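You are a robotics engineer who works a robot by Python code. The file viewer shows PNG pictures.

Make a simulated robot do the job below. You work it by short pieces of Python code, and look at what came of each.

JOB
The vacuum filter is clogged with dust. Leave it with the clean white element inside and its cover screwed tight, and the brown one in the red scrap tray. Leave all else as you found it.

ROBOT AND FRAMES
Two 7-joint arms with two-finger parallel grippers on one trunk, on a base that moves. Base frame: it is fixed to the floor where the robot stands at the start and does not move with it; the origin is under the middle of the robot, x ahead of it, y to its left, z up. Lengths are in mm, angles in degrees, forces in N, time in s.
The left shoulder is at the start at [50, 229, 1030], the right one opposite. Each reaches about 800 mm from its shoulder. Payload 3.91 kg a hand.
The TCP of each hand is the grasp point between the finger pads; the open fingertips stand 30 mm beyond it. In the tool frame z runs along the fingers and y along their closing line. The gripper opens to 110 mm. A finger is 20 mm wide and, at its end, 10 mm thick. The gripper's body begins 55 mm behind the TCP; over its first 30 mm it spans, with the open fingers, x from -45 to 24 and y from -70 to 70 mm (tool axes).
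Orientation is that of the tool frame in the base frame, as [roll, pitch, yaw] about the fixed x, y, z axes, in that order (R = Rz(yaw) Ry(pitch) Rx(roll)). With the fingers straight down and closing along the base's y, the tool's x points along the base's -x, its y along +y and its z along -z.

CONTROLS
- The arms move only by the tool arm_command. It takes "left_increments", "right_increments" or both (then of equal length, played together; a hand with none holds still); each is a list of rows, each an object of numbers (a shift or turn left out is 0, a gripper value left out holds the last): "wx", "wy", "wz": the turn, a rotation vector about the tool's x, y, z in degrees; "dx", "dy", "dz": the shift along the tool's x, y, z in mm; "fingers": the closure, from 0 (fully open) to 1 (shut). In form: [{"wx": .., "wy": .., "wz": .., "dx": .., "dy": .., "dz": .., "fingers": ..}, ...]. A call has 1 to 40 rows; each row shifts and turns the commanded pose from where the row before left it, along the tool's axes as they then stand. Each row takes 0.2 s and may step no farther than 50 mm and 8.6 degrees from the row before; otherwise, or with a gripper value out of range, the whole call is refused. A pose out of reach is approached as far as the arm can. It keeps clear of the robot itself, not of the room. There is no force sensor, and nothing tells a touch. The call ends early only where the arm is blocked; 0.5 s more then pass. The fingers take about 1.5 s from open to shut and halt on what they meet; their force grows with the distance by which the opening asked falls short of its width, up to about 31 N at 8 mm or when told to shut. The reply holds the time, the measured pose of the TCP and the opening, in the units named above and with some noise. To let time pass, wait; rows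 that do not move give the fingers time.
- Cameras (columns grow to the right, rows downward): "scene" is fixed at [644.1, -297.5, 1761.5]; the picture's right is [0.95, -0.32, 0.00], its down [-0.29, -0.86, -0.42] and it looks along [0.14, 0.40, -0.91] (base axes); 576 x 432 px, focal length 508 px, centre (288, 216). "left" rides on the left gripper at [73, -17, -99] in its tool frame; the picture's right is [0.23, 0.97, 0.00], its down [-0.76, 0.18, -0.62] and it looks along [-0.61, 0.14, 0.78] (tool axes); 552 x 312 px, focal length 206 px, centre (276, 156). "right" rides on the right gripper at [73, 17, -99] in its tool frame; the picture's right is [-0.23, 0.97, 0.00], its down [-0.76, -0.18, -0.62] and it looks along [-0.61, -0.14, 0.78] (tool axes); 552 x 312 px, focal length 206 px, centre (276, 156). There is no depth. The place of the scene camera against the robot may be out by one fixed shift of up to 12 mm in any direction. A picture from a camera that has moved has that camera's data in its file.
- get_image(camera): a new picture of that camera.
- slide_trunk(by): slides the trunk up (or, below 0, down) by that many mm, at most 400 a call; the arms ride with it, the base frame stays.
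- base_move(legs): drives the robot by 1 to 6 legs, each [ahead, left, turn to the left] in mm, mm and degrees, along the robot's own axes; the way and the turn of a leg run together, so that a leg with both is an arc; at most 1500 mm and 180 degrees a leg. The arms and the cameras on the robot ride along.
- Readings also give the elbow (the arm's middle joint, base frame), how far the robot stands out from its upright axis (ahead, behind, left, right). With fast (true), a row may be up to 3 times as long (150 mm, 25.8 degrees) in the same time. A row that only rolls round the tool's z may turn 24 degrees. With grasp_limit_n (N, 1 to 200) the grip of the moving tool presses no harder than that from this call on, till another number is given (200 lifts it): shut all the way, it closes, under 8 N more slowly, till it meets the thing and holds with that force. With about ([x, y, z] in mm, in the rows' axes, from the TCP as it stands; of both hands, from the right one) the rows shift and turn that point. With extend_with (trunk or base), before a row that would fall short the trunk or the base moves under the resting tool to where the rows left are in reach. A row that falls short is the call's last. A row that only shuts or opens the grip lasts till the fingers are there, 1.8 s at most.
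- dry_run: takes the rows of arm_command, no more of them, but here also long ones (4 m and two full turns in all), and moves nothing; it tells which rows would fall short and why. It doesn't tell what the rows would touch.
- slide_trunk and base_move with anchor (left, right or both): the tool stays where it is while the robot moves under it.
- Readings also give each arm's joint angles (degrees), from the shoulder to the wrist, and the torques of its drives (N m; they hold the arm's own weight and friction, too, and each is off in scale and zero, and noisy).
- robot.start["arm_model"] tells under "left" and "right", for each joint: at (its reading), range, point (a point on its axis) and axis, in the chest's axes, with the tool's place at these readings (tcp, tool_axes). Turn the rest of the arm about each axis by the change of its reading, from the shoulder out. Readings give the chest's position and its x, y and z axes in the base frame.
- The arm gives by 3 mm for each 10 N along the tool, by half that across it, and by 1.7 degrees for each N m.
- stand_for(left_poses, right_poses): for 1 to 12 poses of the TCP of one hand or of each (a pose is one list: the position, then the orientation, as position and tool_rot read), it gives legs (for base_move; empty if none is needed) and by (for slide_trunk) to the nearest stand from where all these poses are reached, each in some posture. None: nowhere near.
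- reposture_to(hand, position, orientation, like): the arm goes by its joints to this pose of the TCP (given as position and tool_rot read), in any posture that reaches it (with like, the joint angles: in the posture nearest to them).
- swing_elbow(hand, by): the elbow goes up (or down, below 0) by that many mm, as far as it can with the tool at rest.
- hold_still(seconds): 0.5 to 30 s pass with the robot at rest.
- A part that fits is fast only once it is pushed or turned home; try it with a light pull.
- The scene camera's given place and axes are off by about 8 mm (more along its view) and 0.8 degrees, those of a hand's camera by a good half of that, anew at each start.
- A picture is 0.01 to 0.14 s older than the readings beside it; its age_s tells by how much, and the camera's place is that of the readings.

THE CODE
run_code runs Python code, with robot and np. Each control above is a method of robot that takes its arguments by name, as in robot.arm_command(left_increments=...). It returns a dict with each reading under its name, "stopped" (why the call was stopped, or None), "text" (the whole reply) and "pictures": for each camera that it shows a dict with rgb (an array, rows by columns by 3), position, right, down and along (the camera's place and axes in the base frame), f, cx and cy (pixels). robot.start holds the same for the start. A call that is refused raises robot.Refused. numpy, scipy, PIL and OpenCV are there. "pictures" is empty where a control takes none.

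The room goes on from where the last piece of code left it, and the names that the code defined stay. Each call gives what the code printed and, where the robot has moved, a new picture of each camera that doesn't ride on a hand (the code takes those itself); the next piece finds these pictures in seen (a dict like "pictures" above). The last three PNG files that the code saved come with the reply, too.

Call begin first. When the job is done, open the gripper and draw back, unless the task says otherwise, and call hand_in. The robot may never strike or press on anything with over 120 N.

Request:
begin()

```text
The code runs in /workdir/runs/start0.
t: 0.0
left_position: [400.7, 315.3, 983.0]
left_tool_rot: [-179.9, 0.0, -179.9]
left_opening: 110.0
left_joint angles: [-25.4, 125.9, 34.6, 108.5, 121.7, -83.7, 35.2]
left_joint torques: [7.79, 7.0, 5.32, -3.36, 0.03, 0.03, 0.06]
left_elbow: [148.3, 475.8, 1195.1]
right_position: [500.2, -59.8, 1015.3]
right_tool_rot: [-180.0, 0.0, 180.0]
right_opening: 110.0
right_joint angles: [106.5, 16.7, -82.3, 73.6, -77.9, 106.1, -120.3]
right_joint torques: [14.79, -0.33, 6.46, -1.04, 0.12, -0.04, -0.16]
right_elbow: [339.7, -299.2, 1116.6]
trunk travel left (down, up): [-250.0, 253.0]
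robot x, y, heading: [0.4, -1.8, 0.3]
stands out: [548.0, 295.0, 548.0, 365.0]
chest position: [-0.6, 0.5, 1028.7]
chest axes: [[1.0, 0.0, 0.0], [0.0, 1.0, 0.0], [0.0, 0.0, 1.0]]
at 0 s; pictures: scene
```

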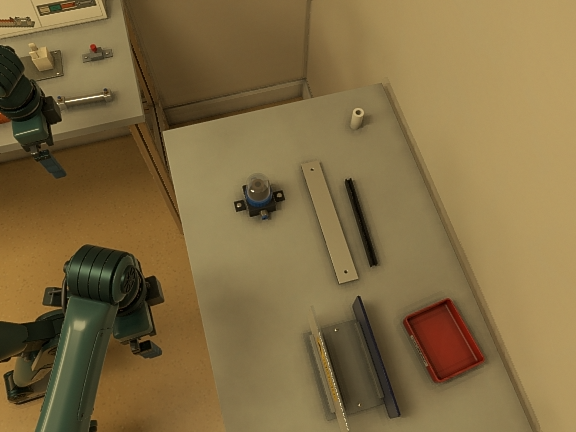

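```python
import json
from PIL import Image
s=robot.start
for k,v in s.items():
    if k not in('pictures','text'): print(k, v)
p=s['pictures']['scene']
print({k:v for k,v in p.items() if k!='rgb'})
Image.fromarray(p['rgb']).resize((1728,1296),Image.LANCZOS).save('s.png')
for c in ['left','right']:
    r=robot.get_image(camera=c)
    q=r['pictures'][c]
    print({k:v for k,v in q.items() if k!='rgb'})
    Image.fromarray(q['rgb']).resize((1104,624),Image.LANCZOS).save(c+'.png')
```

```text
stopped None
t 0.0
left_position [400.7, 315.3, 983.0]
left_tool_rot [-179.9, 0.0, -179.9]
left_opening 110.0
left_joint angles [-25.4, 125.9, 34.6, 108.5, 121.7, -83.7, 35.2]
left_joint torques [7.79, 7.0, 5.32, -3.36, 0.03, 0.03, 0.06]
left_elbow [148.3, 475.8, 1195.1]
right_position [500.2, -59.8, 1015.3]
right_tool_rot [-180.0, 0.0, 180.0]
right_opening 110.0
right_joint angles [106.5, 16.7, -82.3, 73.6, -77.9, 106.1, -120.3]
right_joint torques [14.79, -0.33, 6.46, -1.04, 0.12, -0.04, -0.16]
right_elbow [339.7, -299.2, 1116.6]
trunk travel left (down, up) [-250.0, 253.0]
robot x, y, heading [0.4, -1.8, 0.3]
stands out [548.0, 295.0, 548.0, 365.0]
chest position [-0.6, 0.5, 1028.7]
chest axes [[1.0, 0.0, 0.0], [0.0, 1.0, 0.0], [0.0, 0.0, 1.0]]
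arm_model {'left': {'at': [-25.35, 125.91, 34.55, 108.49, 121.68, -83.73, 35.21], 'range': [[-66.0, 170.0], [-23.0, 147.0], [-147.0, 147.0], [2.0, 144.0], [-164.0, 164.0], [-115.0, 115.0], [-172.0, 172.0]], 'point': [[50.0, 164.6, 0.0], [50.0, 229.0, 0.0], [73.4, 304.3, 49.3], [146.7, 473.4, 165.6], [235.4, 431.7, 165.6], [401.2, 315.0, 143.3], [401.3, 315.0, 88.3]], 'axis': [[0.0, -1.0, 0.0], [0.9037, 0.0, -0.4282], [-0.2511, -0.8099, -0.53], [0.2269, 0.4831, -0.8457], [-0.8128, 0.5723, 0.1089], [-0.5758, -0.8176, -0.0004], [-0.0004, -0.0002, 1.0]], 'slides': [False, False, False, False, False, False, False], 'tcp': [401.3, 315.0, -46.7], 'tool_axes': [[-1.0, -0.0009, -0.0004], [-0.0009, 1.0, 0.0002], [0.0004, 0.0002, -1.0]]}, 'right': {'at': [106.47, 16.65, -82.26, 73.58, -77.92, 106.13, -120.28], 'range': [[-66.0, 170.0], [-23.0, 147.0], [-147.0, 147.0], [2.0, 144.0], [-164.0, 164.0], [-115.0, 115.0], [-172.0, 172.0]], 'point': [[50.0, -164.6, 0.0], [50.0, -229.0, 0.0], [135.4, -255.7, 25.3], [339.5, -298.8, 88.4], [402.3, -230.1, 119.1], [501.1, -60.8, 175.8], [501.1, -60.8, 120.8]], 'axis': [[0.0, -1.0, 0.0], [0.2835, 0.0, -0.959], [0.9188, -0.2866, 0.2716], [-0.3179, -0.129, 0.9393], [0.4843, 0.8296, 0.2778], [-0.8636, 0.5042, -0.0002], [0.0002, -0.0001, -1.0]], 'slides': [False, False, False, False, False, False, False], 'tcp': [501.1, -60.8, -14.2], 'tool_axes': [[-1.0, 0.0, -0.0002], [0.0, 1.0, -0.0001], [0.0002, -0.0001, -1.0]]}}
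{'position': array([ 644.1, -297.5, 1761.5]), 'right': array([ 0.9462, -0.3236,  0.    ]), 'down': array([-0.2938, -0.8589, -0.4195]), 'along': array([ 0.1358,  0.3969, -0.9078]), 'f': 508.1, 'cx': 288.0, 'cy': 216.0, 'age_s': 0.078}
{'position': array([ 328.1,  298.3, 1082. ]), 'right': array([-0.2277,  0.9737, -0.0013]), 'down': array([0.7614, 0.1789, 0.6231]), 'along': array([ 0.607 ,  0.1409, -0.7822]), 'f': 205.5, 'cx': 276.0, 'cy': 156.0, 'age_s': 0.03}
{'position': array([ 427.1,  -43.4, 1115.3]), 'right': array([ 2.263e-01,  9.740e-01, -2.000e-04]), 'down': array([ 0.7616, -0.1768,  0.6235]), 'along': array([ 0.6073, -0.1413, -0.7818]), 'f': 205.5, 'cx': 276.0, 'cy': 156.0, 'age_s': 0.02}
at 0 s; pictures: s.png, left.png, right.png
```

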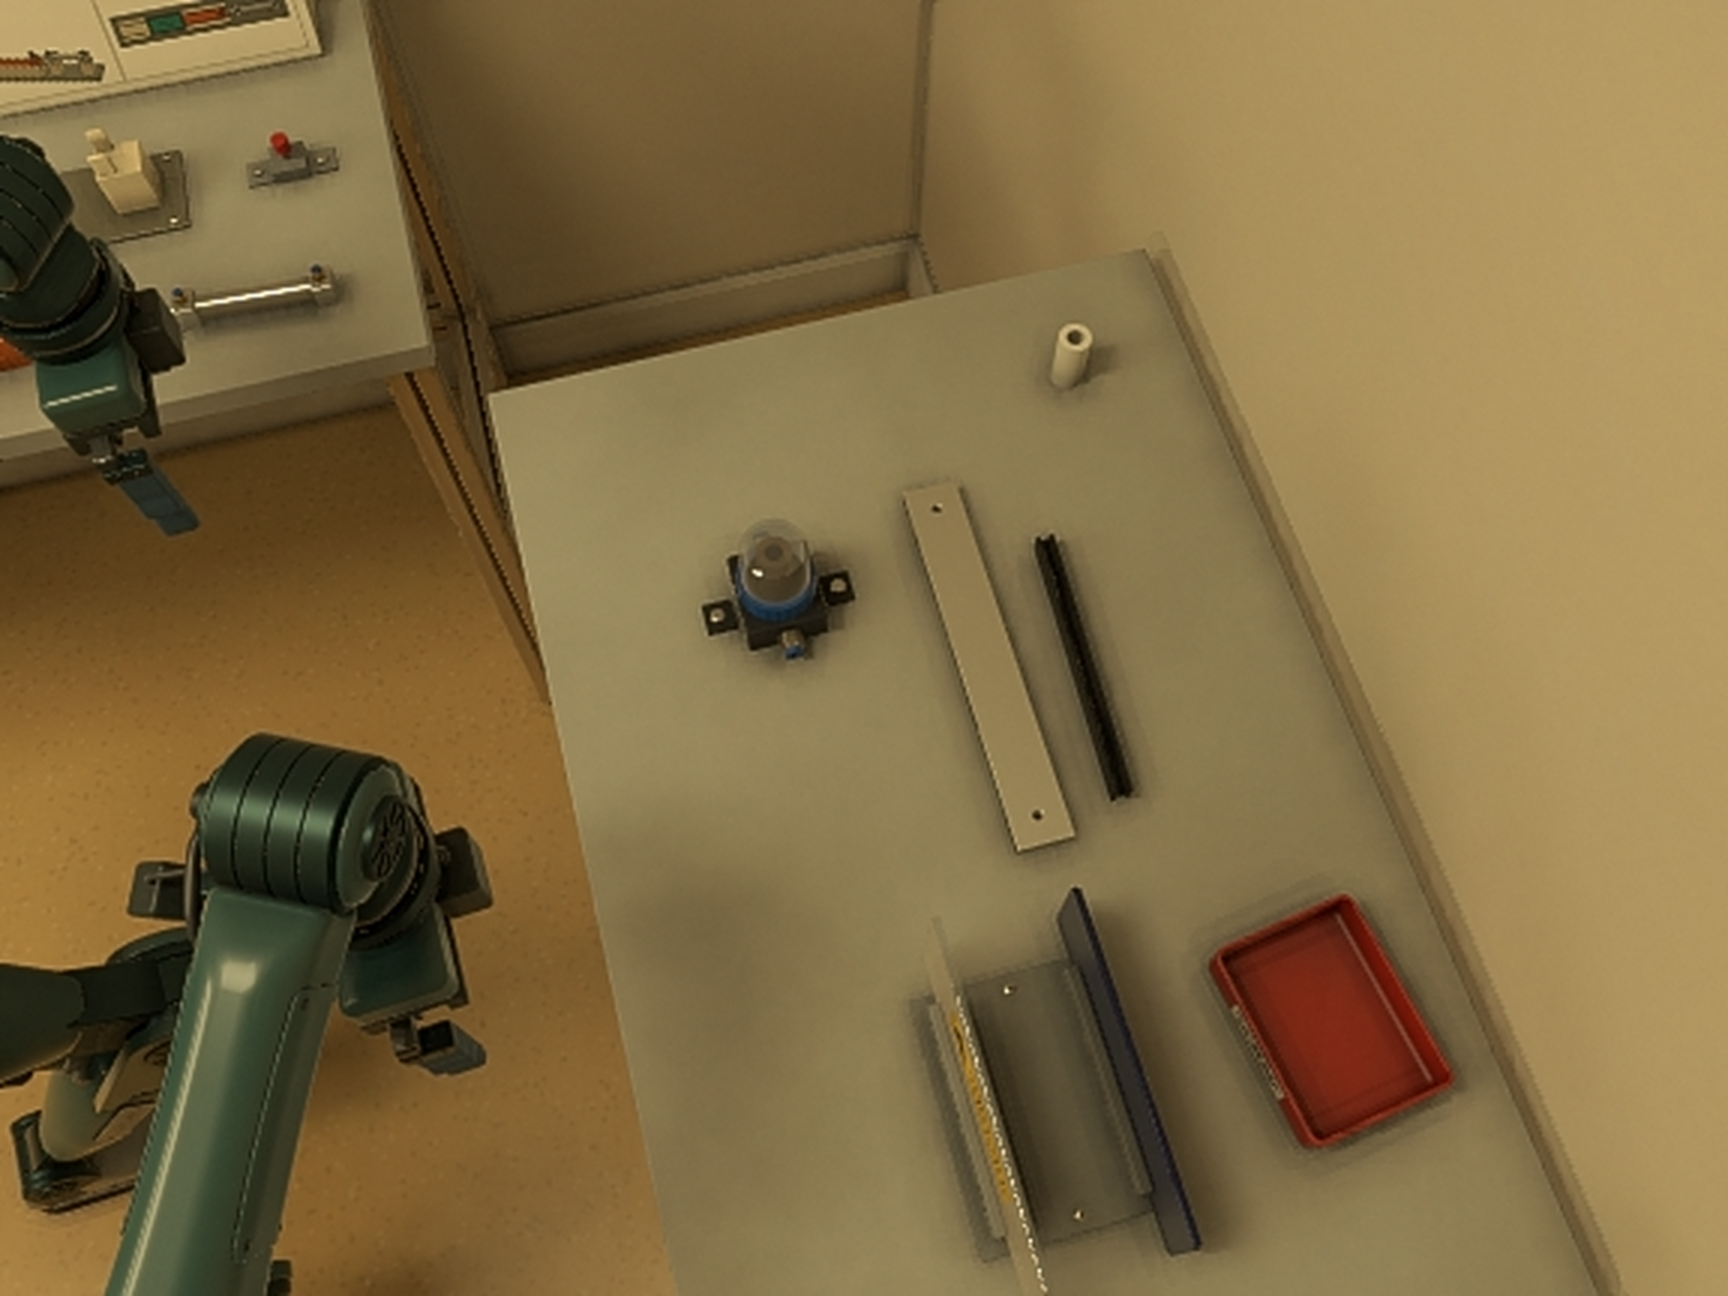

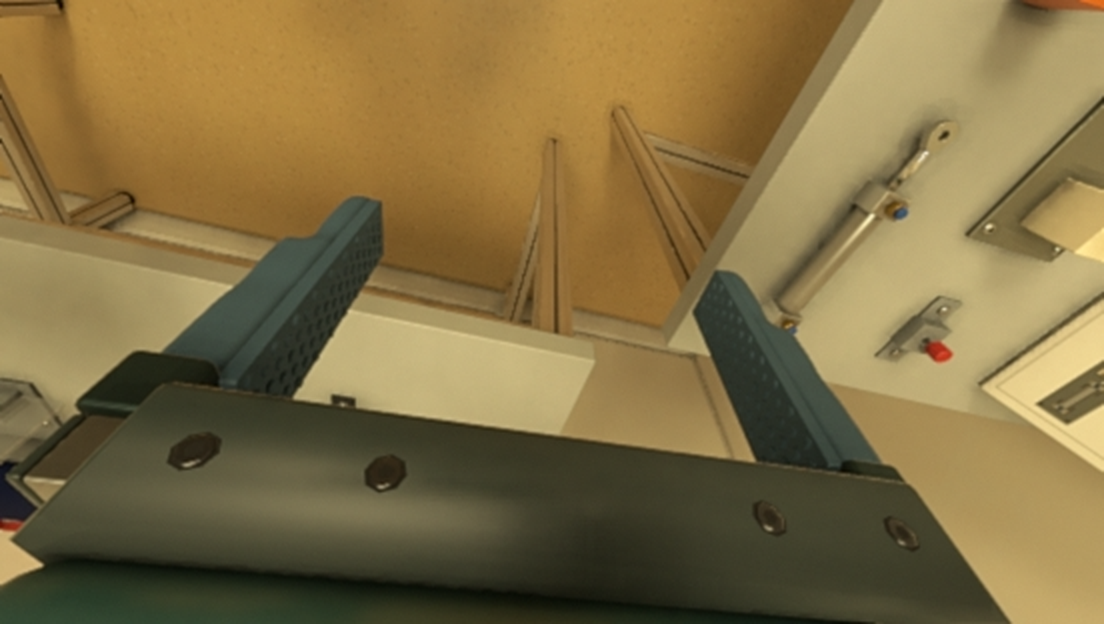

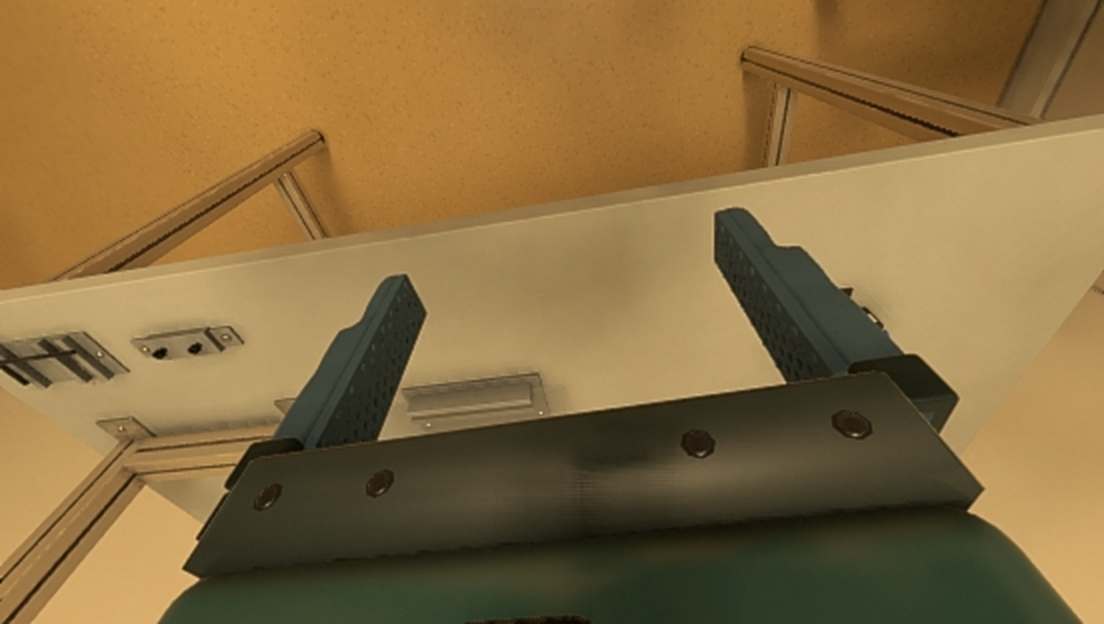

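```python
from scipy.spatial.transform import Rotation as Rot
import cv2
def ray(p,u,v):
    d=np.array(p['along'])+np.array(p['right'])*(u-p['cx'])/p['f']+np.array(p['down'])*(v-p['cy'])/p['f']
    return np.array(p['position'],float), d/np.linalg.norm(d)
def onz(p,u,v,z):
    o,d=ray(p,u,v); return o+d*(z-o[2])/d[2]
def tri(obs):
    A=np.zeros((3,3));b=np.zeros(3)
    rs=[ray(*o) for o in obs]
    for o,d in rs:
        M=np.eye(3)-np.outer(d,d);A+=M;b+=M@o
    X=np.linalg.solve(A,b)
    return X,[float(np.linalg.norm(np.cross(X-o,d))) for o,d in rs]
def proj(p,X):
    d=np.array(X,float)-p['position']
    z=d@p['along']
    return np.array([p['cx']+p['f']*(d@p['right'])/z,p['cy']+p['f']*(d@p['down'])/z])
def pic(c):
    return robot.get_image(camera=c)['pictures'][c]
def save(p,name,k=2,box=None):
    im=Image.fromarray(p['rgb'])
    if box: im=im.crop(box)
    im.resize((int(im.width*k),int(im.height*k)),Image.LANCZOS).save(name)
S0=s['pictures']['scene'];L0=pic('left');R0=pic('right')
print(tri([(S0,163.5,131.5),(L0,296.5,172.5)]))
print(tri([(S0,717/3,615/3),(L0,343/2,402/2)]))
save(S0,'a.png',10,(220,160,300,235))
save(S0,'b.png',10,(330,90,390,150))
```

```text
(array([587.17216414, 405.26513478, 796.11532838]), [8.787585460503154, 8.78758546050331])
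(array([696.32934105, 169.97452356, 816.74881942]), [2.258517632682423, 2.2585176326823655])
at 0 s; pictures: a.png, b.png
```

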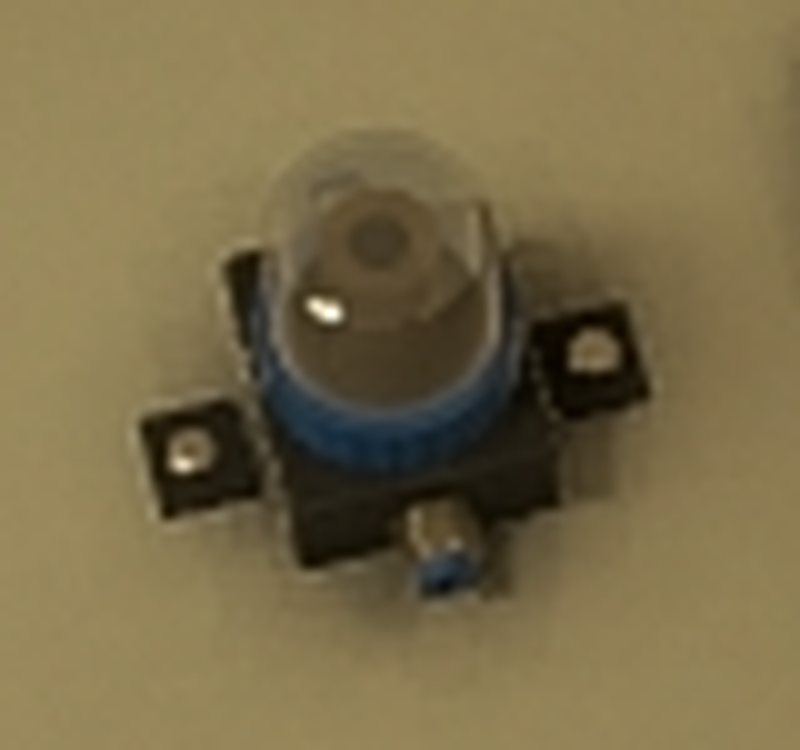

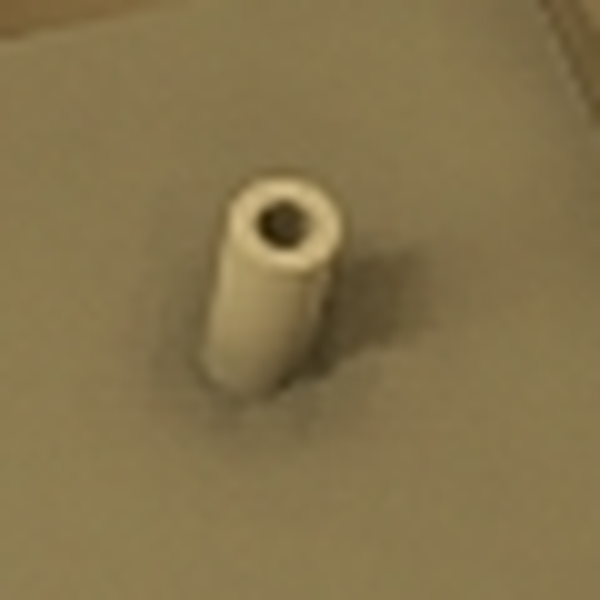

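```python
Z=805
for n,(u,v) in dict(cornerNL=(163.5,131.5),cornerFL=(382,83.5),edge=(226,431),far=(530,420),filt_l=(239,205),filt_r=(279.3,195),white=(355.5,127.5),
   tray1=(404,320),tray2=(448,299),tray3=(484,360),tray4=(437,382),rack1=(304,333),rack2=(328,419),rack3=(359,297),rack4=(398,416),bar1=(301,164),bar2=(358,279),ltable=(143.5,116),ltable2=(0,147)).items():
    print(n,onz(S0,u,v,Z).round(0))
```

```text
cornerNL [590. 409. 805.]
cornerFL [1108.  375.  805.]
edge [ 552. -233.  805.]
far [1060. -388.  805.]
filt_l [698. 178. 805.]
filt_r [786. 173. 805.]
white [1002.  279.  805.]
tray1 [ 925. -156.  805.]
tray2 [1022. -146.  805.]
tray3 [1033. -271.  805.]
tray4 [ 935. -278.  805.]
rack1 [ 737. -118.  805.]
rack2 [ 727. -272.  805.]
rack3 [861. -87. 805.]
rack4 [ 845. -308.  805.]
bar1 [854. 230. 805.]
bar2 [873. -53. 805.]
ltable [557. 465. 805.]
ltable2 [239. 486. 805.]
at 0 s; pictures: none, as the robot has not moved
```

```python
ST={}
def upd(r):
    global ST
    ST={k:v for k,v in r.items() if k not in('pictures','text')}
    return r
def state():
    return upd(robot.get_image(camera='scene'))
def RM(rpy): return Rot.from_euler('xyz',rpy,degrees=True).as_matrix()
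def RPY(M): return Rot.from_matrix(M).as_euler('xyz',degrees=True)
def pose(h): return np.array(ST[h+'_position'],float), RM(ST[h+'_tool_rot'])
def Rz(a): return Rot.from_euler('z',a,degrees=True).as_matrix()
def Ry(a): return Rot.from_euler('y',a,degrees=True).as_matrix()
def Rx(a): return Rot.from_euler('x',a,degrees=True).as_matrix()
DOWN=RM([180,0,180])
def ori(yaw=0,tilt=0):
    # tilt>0: fingers lean toward heading 'yaw'
    return Rz(yaw)@Ry(-tilt)@DOWN
def rows_to(p0,R0,p1,R1,step=30,astep=7,n=None):
    rv=Rot.from_matrix(R0.T@R1).as_rotvec()
    if n is None: n=int(max(1,np.ceil(np.linalg.norm(p1-p0)/step),np.ceil(np.degrees(np.linalg.norm(rv))/astep)))
    rows=[];R=R0.copy();dR=Rot.from_rotvec(rv/n).as_matrix();w=np.degrees(rv/n)
    for i in range(n):
        d=R.T@((p1-p0)/n)
        rows.append(dict(dx=float(d[0]),dy=float(d[1]),dz=float(d[2]),wx=float(w[0]),wy=float(w[1]),wz=float(w[2])))
        R=R@dR
    return rows
def show(h=None):
    for x in ([h] if h else ['left','right']):
        print(x,ST[x+'_position'],ST[x+'_tool_rot'],'open',ST[x+'_opening'],'q',ST[x+'_joint angles'],'tq',ST[x+'_joint torques'])
    if ST.get('stopped'): print('STOPPED',ST['stopped'])
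def cmd(h,rows,**kw):
    for i in range(0,len(rows),40):
        r=upd(robot.arm_command(**{h+'_increments':rows[i:i+40]},**kw))
        if r['stopped']:
            print('STOPPED',r['stopped']);break
    return r
def move(h,p,R=None,step=30,astep=7,dry=False,**kw):
    p0,R0=pose(h)
    if R is None:R=R0
    if p is None:p=p0
    rows=rows_to(p0,R0,np.array(p,float),R,step,astep)
    if dry:
        r=robot.dry_run(**{h+'_increments':rows});print(r['text']);return r
    return cmd(h,rows,**kw)
r=state();print(r['text'])
move('right',[450,-100,1050],ori(0,-50),dry=True)
```

```text
taken
Traceback (most recent call last):
  File "code4", line 47, in <module>
    move('right',[450,-100,1050],ori(0,-50),dry=True)
    ~~~~^^^^^^^^^^^^^^^^^^^^^^^^^^^^^^^^^^^^^^^^^^^^^
  File "code4", line 39, in move
    p0,R0=pose(h)
          ~~~~^^^
  File "code4", line 11, in pose
    def pose(h): return np.array(ST[h+'_position'],float), RM(ST[h+'_tool_rot'])
                                 ~~^^^^^^^^^^^^^^^
KeyError: 'right_position'
at 0 s; pictures: none, as the robot has not moved
```

```python
def state():
    return upd(robot.hold_still(seconds=0.5))
r=state();print(r['text'])
move('right',[450,-100,1050],ori(0,-50),dry=True)
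```

```text
t: 0.5
left_position: [400.8, 315.3, 983.0]
left_tool_rot: [-179.9, 0.0, -179.9]
left_opening: 110.0
left_joint angles: [-25.4, 125.9, 34.5, 108.5, 121.7, -83.7, 35.2]
left_joint torques: [7.87, 6.94, 5.24, -3.18, 0.01, -0.04, 0.04]
left_elbow: [148.3, 475.8, 1195.1]
right_position: [500.2, -59.8, 1015.3]
right_tool_rot: [-180.0, 0.0, 180.0]
right_opening: 110.0
right_joint angles: [106.5, 16.7, -82.3, 73.6, -77.9, 106.1, -120.3]
right_joint torques: [14.68, -0.28, 6.54, -1.12, 0.13, -0.02, -0.17]
right_elbow: [339.7, -299.2, 1116.6]
trunk travel left (down, up): [-250.0, 253.0]
robot x, y, heading: [0.4, -1.8, 0.3]
stands out: [548.0, 295.0, 548.0, 365.0]
chest position: [-0.6, 0.5, 1028.7]
chest axes: [[1.0, 0.0, 0.0], [0.0, 1.0, 0.0], [0.0, 0.0, 1.0]]
right hand would fall short: row 7, 8 (row 7: joint 3, 6 at its end (1 is at the shoulder); short by 9.0 mm and 6.0 degrees; the last pose is in reach with the trunk moved by 100.0 mm; with extend_with the robot looks for a place from which the rows are in reach)
at 1 s; pictures: scene
```

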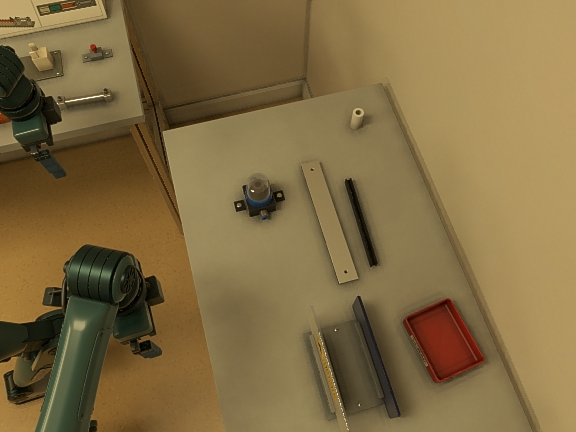

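```python
cmd('right',[dict(wz=15)]*6);show('right');a=pic('right');save(a,'a.png')
cmd('right',[dict(wz=15)]*6);show('right');b=pic('right');save(b,'b.png')
cmd('right',[dict(wz=15)]*6);show('right');c=pic('right');save(c,'c.png')
```

```text
right [500.8, -61.0, 1014.7] [-179.9, 0.0, 89.7] open 110.0 q [112.4, 16.9, -92.2, 73.5, -70.3, 100.3, -31.7] tq [15.03, -0.17, 6.32, -1.5, 0.12, -0.07, -0.21]
right [500.5, -60.9, 1016.3] [179.8, 0.1, -0.3] open 110.0 q [118.9, 16.2, -102.4, 73.7, -62.4, 94.5, 55.7] tq [14.7, -0.12, 6.02, -2.77, 0.14, 0.05, -0.15]
right [500.9, -61.1, 1015.8] [-180.0, 0.2, -90.0] open 110.0 q [126.5, 13.8, -114.7, 73.6, -52.2, 87.8, 141.3] tq [14.39, -0.1, 5.45, -3.34, 0.14, -0.06, -0.13]
at 5 s; pictures: scene, a.png, b.png, c.png
```

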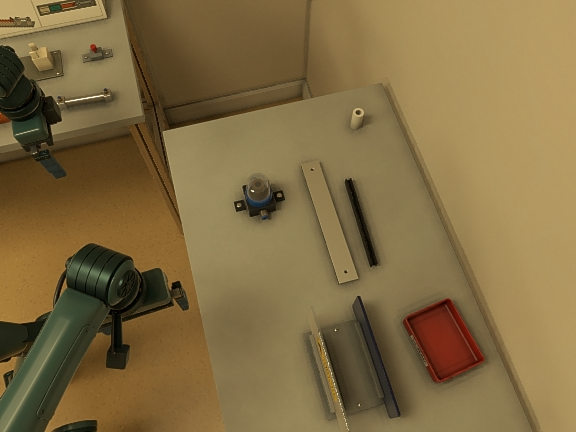

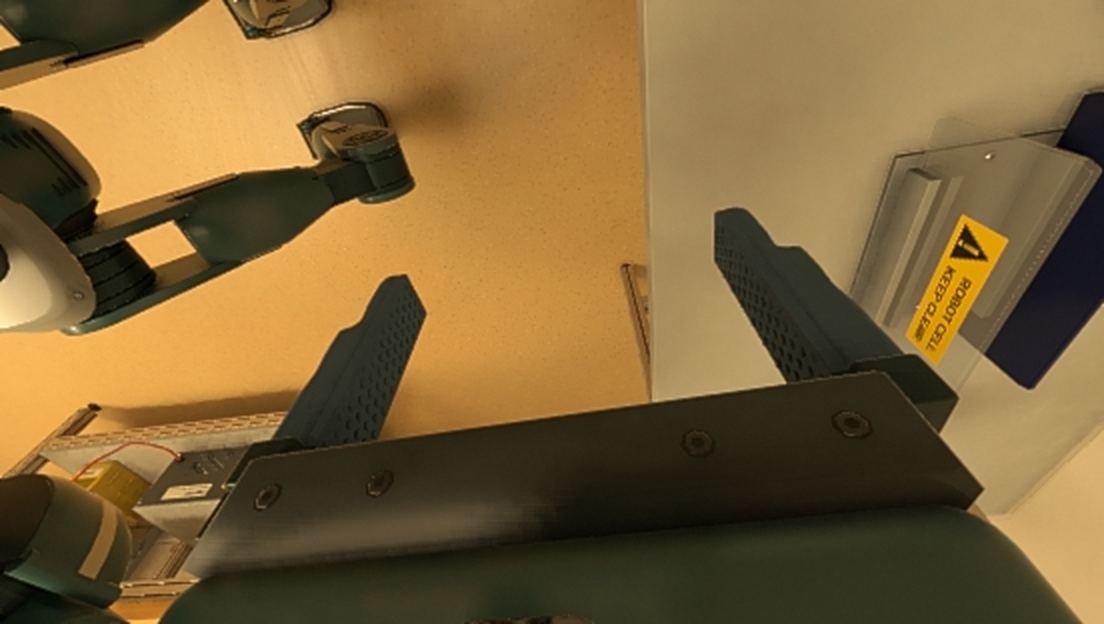

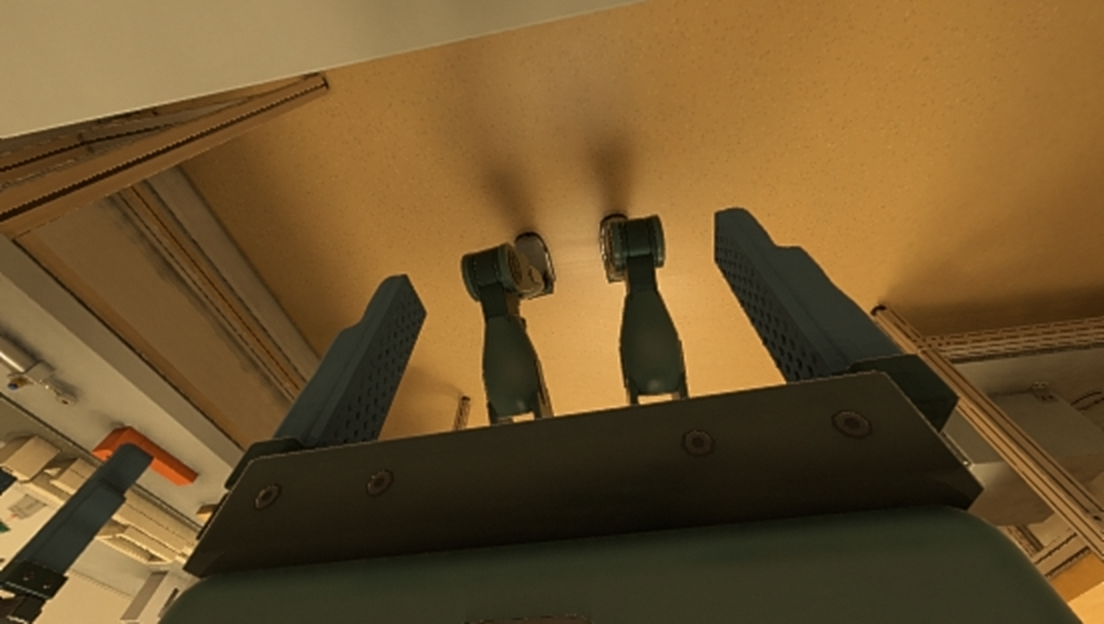

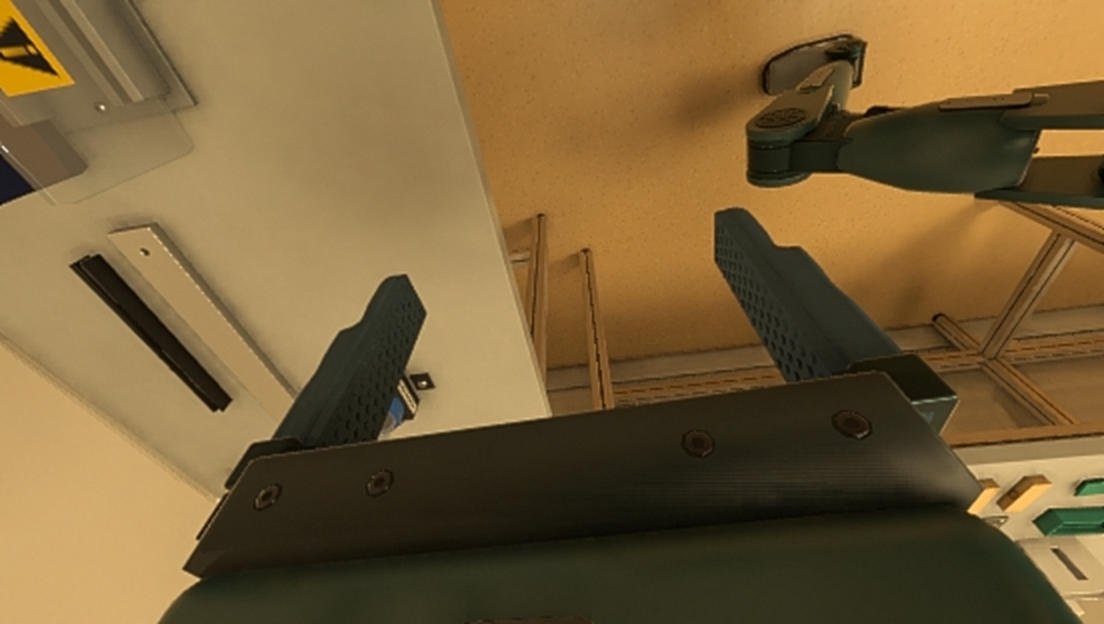

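```python
cmd('right',[dict(wz=-15)]*18);show('right')
upd(robot.slide_trunk(by=100));show()
r=upd(robot.base_move(legs=[[250,30,0]]));print(r['text'])
a=pic('left');b=pic('right');save(a,'a.png');save(b,'b.png')
```

```text
right [500.8, -61.1, 1016.4] [-179.8, 0.0, -179.7] open 110.0 q [108.5, 16.7, -85.5, 73.5, -75.6, 104.4, -121.1] tq [14.25, 0.51, 6.72, -1.04, 0.09, -0.12, -0.11]
left [400.9, 314.8, 1082.5] [-179.9, 0.0, -179.9] open 110.0 q [-25.5, 125.8, 34.6, 108.5, 121.6, -83.7, 35.2] tq [8.26, 7.67, 5.3, -3.57, 0.11, -0.09, 0.03]
right [501.6, -60.6, 1115.1] [-179.9, 0.0, 179.9] open 110.0 q [108.6, 16.9, -85.8, 73.7, -75.3, 104.0, -120.6] tq [15.22, -0.7, 6.69, -1.53, 0.23, 0.07, -0.2]
t: 13.5
left_position: [650.3, 344.8, 1083.2]
left_tool_rot: [-179.9, 0.0, -179.9]
left_opening: 110.0
left_joint angles: [-25.4, 125.8, 34.6, 108.5, 121.6, -83.8, 35.2]
left_joint torques: [8.26, 6.43, 5.3, -3.03, 0.04, -0.04, 0.01]
left_elbow: [393.8, 501.3, 1295.5]
right_position: [750.2, -31.7, 1116.3]
right_tool_rot: [-179.9, 0.0, -180.0]
right_opening: 110.0
right_joint angles: [108.7, 16.9, -85.8, 73.6, -75.2, 104.1, -120.7]
right_joint torques: [14.84, 0.1, 6.38, -1.44, 0.13, -0.01, -0.17]
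right_elbow: [585.8, -271.0, 1229.0]
trunk travel left (down, up): [-350.0, 153.0]
robot x, y, heading: [249.0, 29.9, -0.3]
stands out: [548.0, 295.0, 548.0, 364.0]
chest position: [249.7, 30.4, 1129.6]
chest axes: [[1.0, 0.0, -0.0003], [0.0, 1.0, -0.0001], [0.0003, 0.0001, 1.0]]
at 13 s; pictures: scene, a.png, b.png
```

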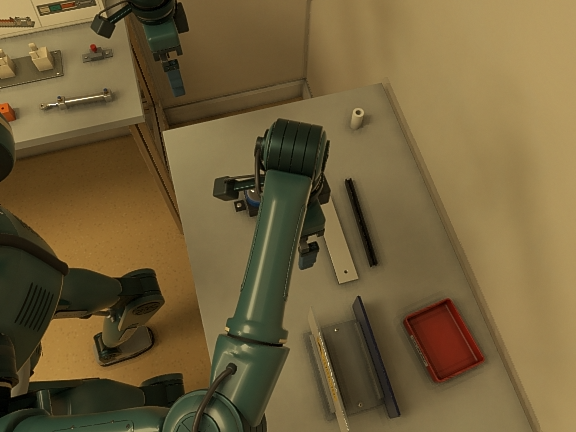

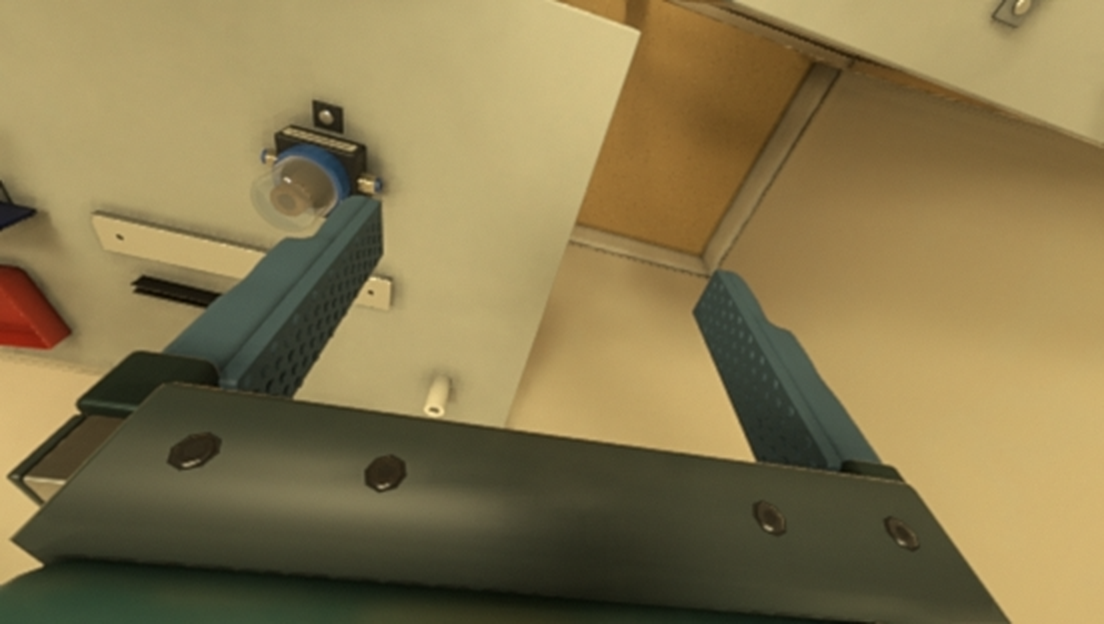

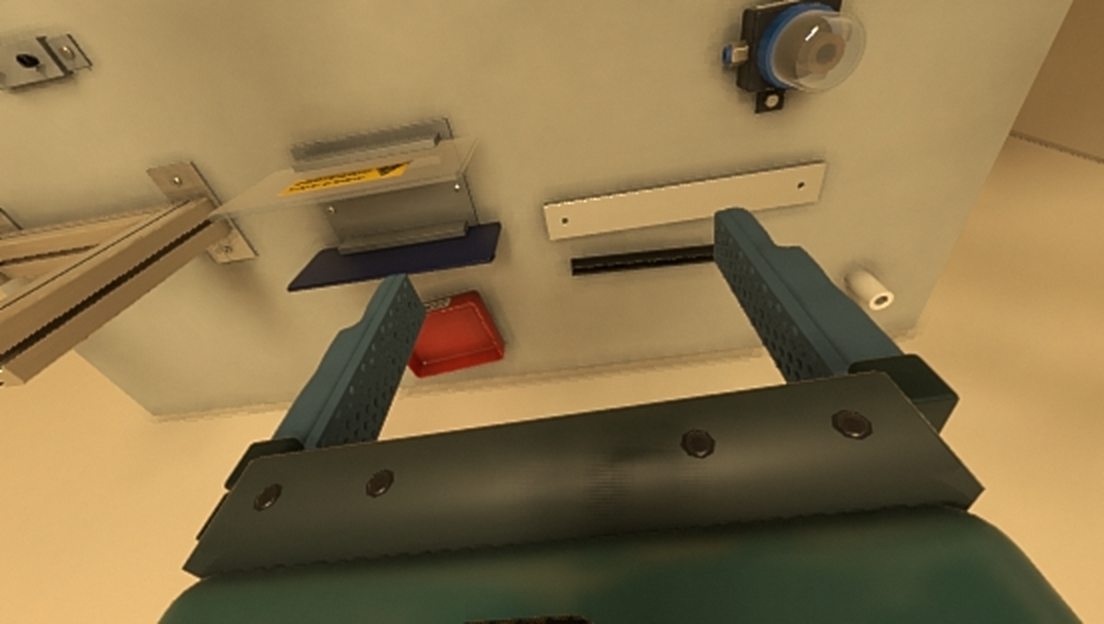

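```python
L1,R1=a,b
def T(n,*o):
    X,e=tri(o);print(n,X.round(1),np.round(e,1));return X
T('screw near',(S0,239,205.2),(L1,326/2,117/2))
T('screw far',(S0,279.3,195),(R1,771/2,101/2))
T('brown top',(S0,258,183.8),(L1,287/2,199/2),(R1,826/2,53/2))
T('white top',(S0,358.3,112.3),(L1,434/2,410/2),(R1,882/2,300/2))
T('bar hole',(S0,345.7,271.7),(L1,120/2,237/2),(R1,565/2,220/2))
T('bar hole2',(S0,312,169.6),(L1,371/2,292/2),(R1,801/2,184/2))
T('blue top corner',(S0,359,296.5),(R1,499/2,224/2))
T('blue top corner',(S0,398,416),(R1,289/2,289/2))
for u,v in [(178,181),(227,249),(210,215)]: print(onz(R1,u/2,v/2,805).round())
for z in [1000,1050,1100,1150]: print(onz(R1,5/2,370/2,z).round())
```

```text
screw near [699.  168.4 824.8] [2. 2.]
screw far [766.4 109.7 929.6] [1.9 1.9]
brown top [747.4 162.6 889.9] [7.6 2.2 9.1]
white top [1008.1  275.9  863.2] [7.6 3.6 9.6]
bar hole [857.6 -38.9 828.1] [7.1 4.  7.9]
bar hole2 [874.6 194.4 823.6] [8.1 2.4 9.5]
blue top corner [ 843.5 -101.   861.8] [5.5 5.5]
blue top corner [ 830.8 -304.4  903.3] [6.9 6.9]
[ 743. -422.  805.]
[ 823. -429.  805.]
[ 783. -417.  805.]
[ 806. -470. 1000.]
[ 776. -365. 1050.]
[ 747. -259. 1100.]
[ 717. -153. 1150.]
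at 13 s; pictures: none, as the robot has not moved
```

```python
VIEWS=[]
def snap(h,name=None,k=2):
    p=pic(h);p['cam']=h;p['tool']=pose(h) if h!='scene' else None
    VIEWS.append(p)
    if name: save(p,name,k)
    return p
S0['cam']='scene';L1['cam']='left';R1['cam']='right';VIEWS+= [S0,L1,R1]
move('right',[660,-170,1110],ori(0));show('right')
snap('right')
move('left',[745,170,1010],ori(0));show('left')
snap('left','a.png')
move('left',[745,170,1000],ori(-60));show('left')
snap('left','b.png')
move('left',[745,170,1000],ori(60));show('left')
snap('left','c.png')
```

```text
right [660.0, -168.6, 1109.9] [180.0, 0.1, -180.0] open 110.0 q [113.0, 47.4, -87.2, 106.1, -69.2, 104.1, -118.3] tq [10.81, -2.34, 6.28, -2.02, 0.11, 0.08, -0.21]
left [738.6, 180.4, 1013.9] [-179.9, 0.1, -179.9] open 110.0 q [-66.1, 146.9, 70.0, 92.2, 109.6, -83.3, 54.5] tq [12.69, 0.43, 5.92, -1.9, 0.01, 0.14, -0.02]
left [739.6, 181.2, 1009.9] [180.0, 0.3, 160.0] open 110.0 q [-67.0, 146.5, 70.7, 92.5, 108.7, -83.1, 34.6] tq [12.6, 0.32, 5.99, -1.77, -0.03, 0.08, 0.1]
left [739.7, 179.9, 1008.1] [-179.7, 0.3, 173.5] open 110.0 q [-65.9, 146.8, 68.9, 92.6, 109.8, -81.8, 47.9] tq [12.23, 1.21, 5.84, -2.07, -0.02, -0.06, 0.03]
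at 19 s; pictures: scene, a.png, b.png, c.png
```

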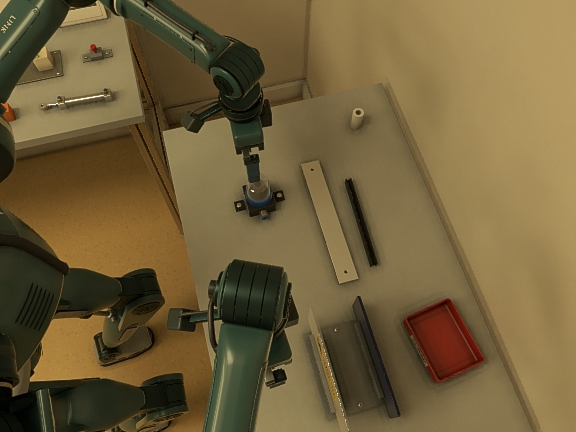

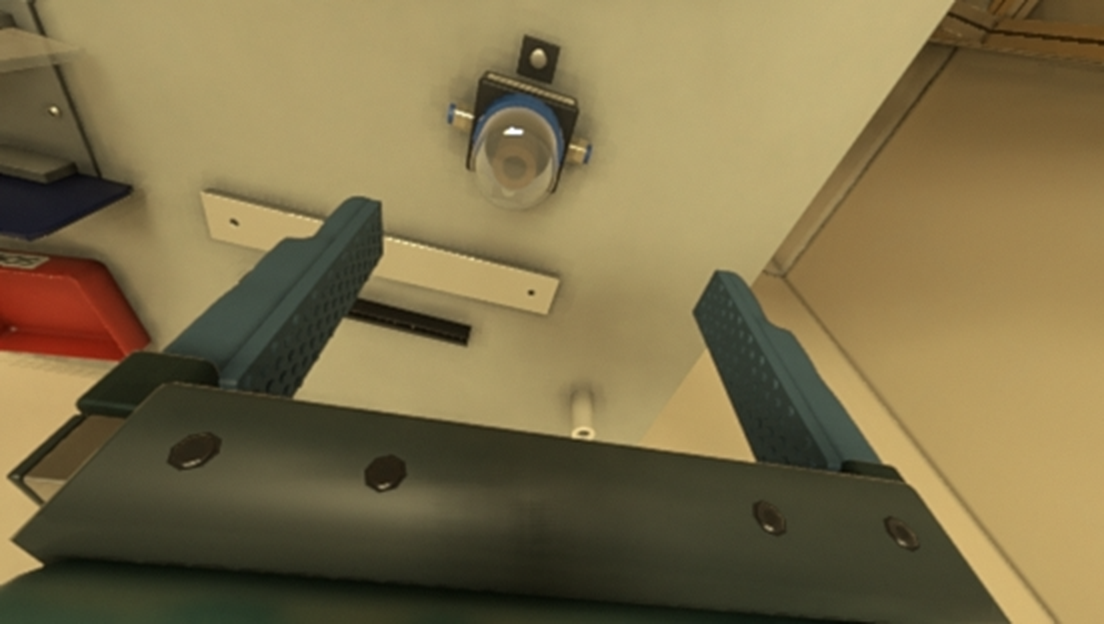

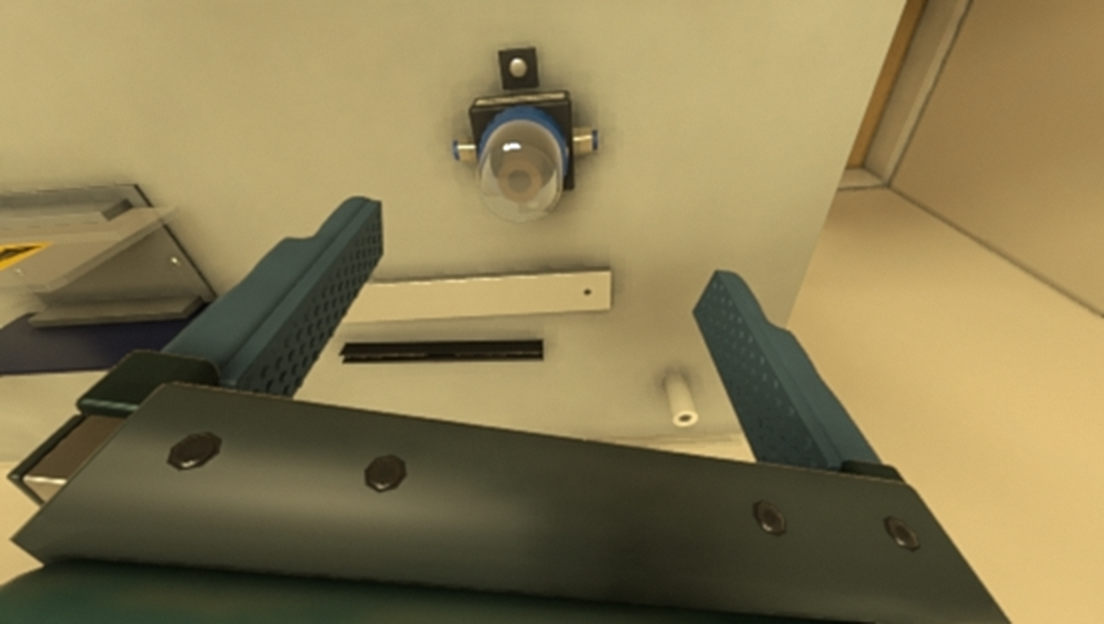

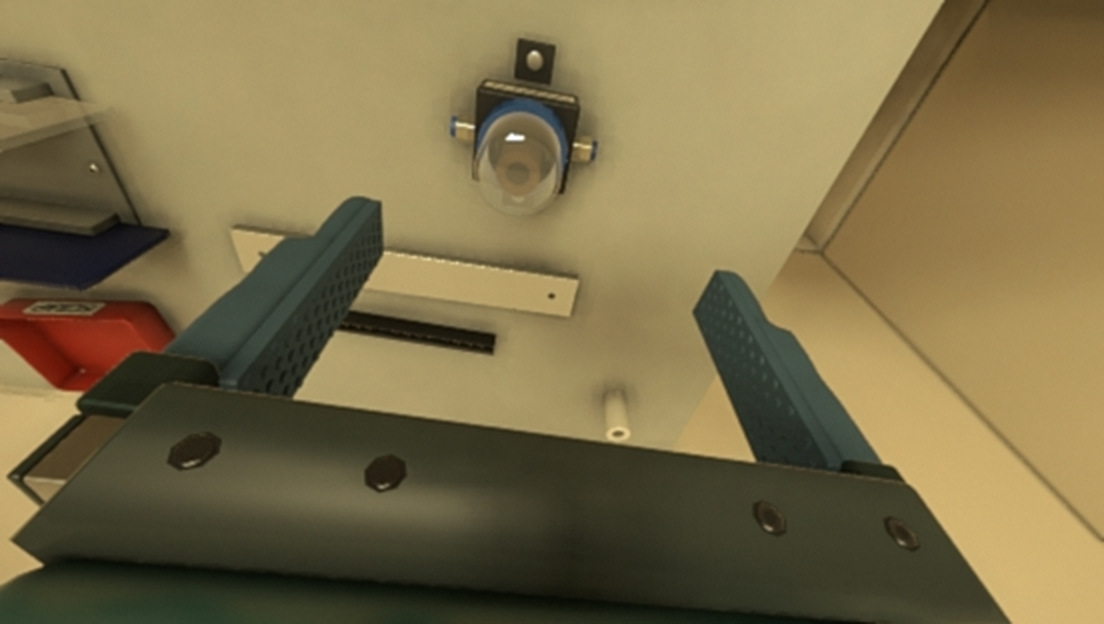

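```python
from scipy.optimize import least_squares
AM=robot.start['arm_model']
def fk(h,q,chest=None):
    m=AM[h];R=np.eye(3);t=np.zeros(3);pts=[]
    for i in range(7):
        a=np.array(m['axis'][i]);a=a/np.linalg.norm(a);p=np.array(m['point'][i])
        pts.append(R@p+t)
        Ri=Rot.from_rotvec(a*np.radians(q[i]-m['at'][i])).as_matrix()
        t=R@(p-Ri@p)+t;R=R@Ri
    P=R@np.array(m['tcp'])+t;RT=R@np.array(m['tool_axes']).T
    if chest is None: chest=(np.array(ST['chest position']),np.array(ST['chest axes']).T)
    c,C=chest
    return c+C@P,C@RT,[c+C@x for x in pts]
print(fk('left',ST['left_joint angles'])[:2],fk('left',ST['left_joint angles'])[2][3],ST['left_elbow'])
def ik(h,P,R,q0,chest=None,w=0.02):
    rg=np.array(AM[h]['range'])
    def f(q):
        p,r,_=fk(h,q,chest)
        return np.r_[p-P,3*np.degrees(Rot.from_matrix(r.T@R).as_rotvec()),w*(q-q0)]
    q0=np.clip(np.array(q0,float),rg[:,0]+1,rg[:,1]-1)
    o=least_squares(f,q0,bounds=(rg[:,0],rg[:,1]))
    return o.x,np.linalg.norm(o.fun[:6])
for q0 in ([108,17,85,73,75,-104,120],[108,17,-85,73,-75,104,-120],[60,40,40,80,90,-90,60],[30,60,20,80,110,-80,30]):
    q,e=ik('left',np.array([745,170,1010.]),ori(0),q0);print(q.round(),round(e,2),fk('left',q)[2][3].round())
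```

```text
(array([ 739.09048116,  181.0527117 , 1009.65884041]), array([[-0.99372714,  0.11175358,  0.00429975],
       [ 0.11172875,  0.99372326, -0.0056224 ],
       [-0.0049009 , -0.00510637, -0.99997506]])) [ 549.08087889  413.29166408 1233.6598012 ] [550.3, 413.1, 1234.3]
[  77.   28.  -58.   90.   77. -115.   57.] 0.02 [ 578.  388. 1077.]
[  99.   33.  -90.   90.  -82.   95. -123.] 0.01 [ 568.  411. 1172.]
[  77.   28.  -58.   90.   77. -115.   57.] 0.02 [ 578.  388. 1077.]
[  77.   28.  -58.   90.   77. -115.   57.] 0.02 [ 578.  388. 1077.]
at 19 s; pictures: none, as the robot has not moved
```

```python
def cmd(h,rows,**kw):
    for i in range(0,len(rows),40):
        r=upd(robot.arm_command(**{h+'_increments':rows[i:i+40]},**kw))
        extra=[l for l in r['text'].split('\n') if not any(l.startswith(k) for k in ('t:','left_','right_','trunk travel','robot x','stands out','chest '))]
        if extra: print('NOTE',extra)
        if r['stopped']:
            print('STOPPED',r['stopped']);break
    return r
move('left',[700,290,1160],ori(0));show('left')
q,e=ik('left',np.array([720,260,1160.]),ori(0),[99,33,-90,90,-82,95,-123]);print(q.round(),e)
try:
    r=upd(robot.reposture_to(hand='left',position=[720,260,1160],orientation=[180,0,180],like=[float(x) for x in q]));print(r['text'])
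except robot.Refused as ex: print('ref',ex)
```

```text
NOTE ["left joints allow a turn about the tool's z of: [220.0, -140.0]"]
left [699.2, 289.7, 1158.8] [-180.0, 0.1, 179.4] open 110.0 q [-45.5, 133.5, 67.5, 91.0, 119.7, -100.6, 40.8] tq [9.69, 4.33, 5.32, -3.23, 0.07, -0.08, 0.05]
[ 113.   42.  -83.   86.  -73.  113. -132.] 0.0031345974755402177
t: 28.5
left_position: [720.8, 259.7, 1159.4]
left_tool_rot: [179.9, 0.1, -180.0]
left_opening: 110.0
left_joint angles: [117.3, 42.2, -89.7, 85.8, -70.5, 109.6, -132.8]
left_joint torques: [11.66, -2.81, 5.4, -1.83, -0.04, 0.04, 0.07]
left_elbow: [514.9, 450.6, 1243.8]
right_position: [659.8, -168.4, 1110.1]
right_tool_rot: [-179.9, 0.0, -180.0]
right_opening: 110.0
right_joint angles: [112.6, 47.2, -86.8, 106.0, -69.3, 104.4, -118.2]
right_joint torques: [11.32, -1.98, 6.57, -1.89, 0.13, 0.0, -0.16]
right_elbow: [507.5, -410.5, 1219.7]
trunk travel left (down, up): [-350.0, 153.0]
robot x, y, heading: [249.5, 30.0, -0.3]
stands out: [519.0, 295.0, 485.0, 505.0]
chest position: [250.6, 29.9, 1131.2]
chest axes: [[1.0, 0.0, 0.0001], [0.0, 1.0, 0.0], [-0.0001, 0.0, 1.0]]
at 28 s; pictures: scene
```

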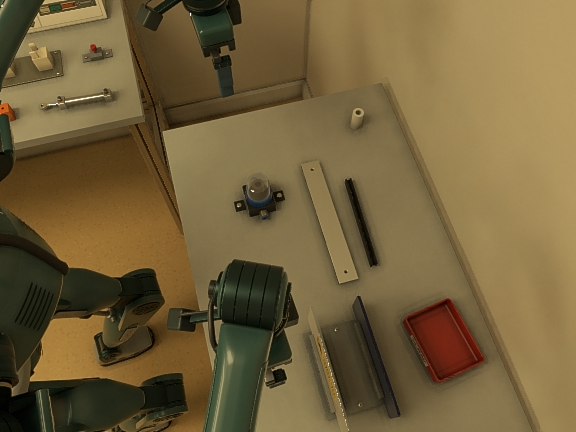

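```python
def roll(h,a,step=15,**kw):
    # a: yaw about base +z for a downward tool (counter-clockwise seen from above)
    n=int(np.ceil(abs(a)/step));return cmd(h,[dict(wz=-a/n)]*n,**kw)
def cmd(h,rows,**kw):
    for i in range(0,len(rows),40):
        r=upd(robot.arm_command(**{h+'_increments':rows[i:i+40]},**kw))
        extra=[l for l in r['text'].split('\n') if not any(l.startswith(k) for k in ('t:','left_','right_','trunk travel','robot x','stands out','chest ','left joints allow','right joints allow'))]
        if extra: print('NOTE',extra)
        if r['stopped']:
            print('STOPPED',r['stopped']);break
    return r
move('left',[745,170,990],ori(0));show('left')
ps=[]
for i in range(4):
    state();ps.append(snap('left'))
    if i<3: roll('left',90);show('left')
def sheet(ps,name,k=1.5,cols=2,box=None):
    ims=[Image.fromarray(p['rgb']) for p in ps]
    if box: ims=[im.crop(box) for im in ims]
    ims=[im.resize((int(im.width*k),int(im.height*k)),Image.LANCZOS) for im in ims]
    w,h=ims[0].size;S=Image.new('RGB',(w*cols,h*((len(ims)+cols-1)//cols)))
    for i,im in enumerate(ims):S.paste(im,(w*(i%cols),h*(i//cols)))
    S.save(name)
sheet(ps,'a.png',1.5);sheet(ps,'b.png',5,2,(200,0,330,140))
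print(len(VIEWS))
```

```text
left [744.7, 171.0, 991.7] [179.9, 0.1, -180.0] open 110.0 q [103.3, 33.0, -99.4, 90.9, -79.0, 87.9, -123.1] tq [13.4, -0.12, 6.27, -0.94, 0.01, -0.06, 0.04]
left [744.4, 169.9, 990.3] [179.7, 0.1, -90.0] open 110.0 q [105.6, 32.4, -103.2, 90.9, -76.8, 85.4, -33.6] tq [12.71, -1.23, 6.18, -1.56, 0.1, 0.09, 0.11]
left [744.8, 169.8, 990.3] [-179.9, -0.2, 0.3] open 110.0 q [111.1, 31.0, -110.7, 90.9, -72.1, 80.8, 55.3] tq [13.0, -0.89, 5.76, -1.7, -0.07, -0.04, 0.07]
left [744.5, 169.8, 990.0] [179.9, -0.1, 90.2] open 110.0 q [117.5, 28.4, -120.3, 91.1, -65.6, 74.6, 143.2] tq [13.2, -0.48, 5.58, -2.21, -0.11, -0.06, 0.06]
11
at 37 s; pictures: scene, a.png, b.png
```

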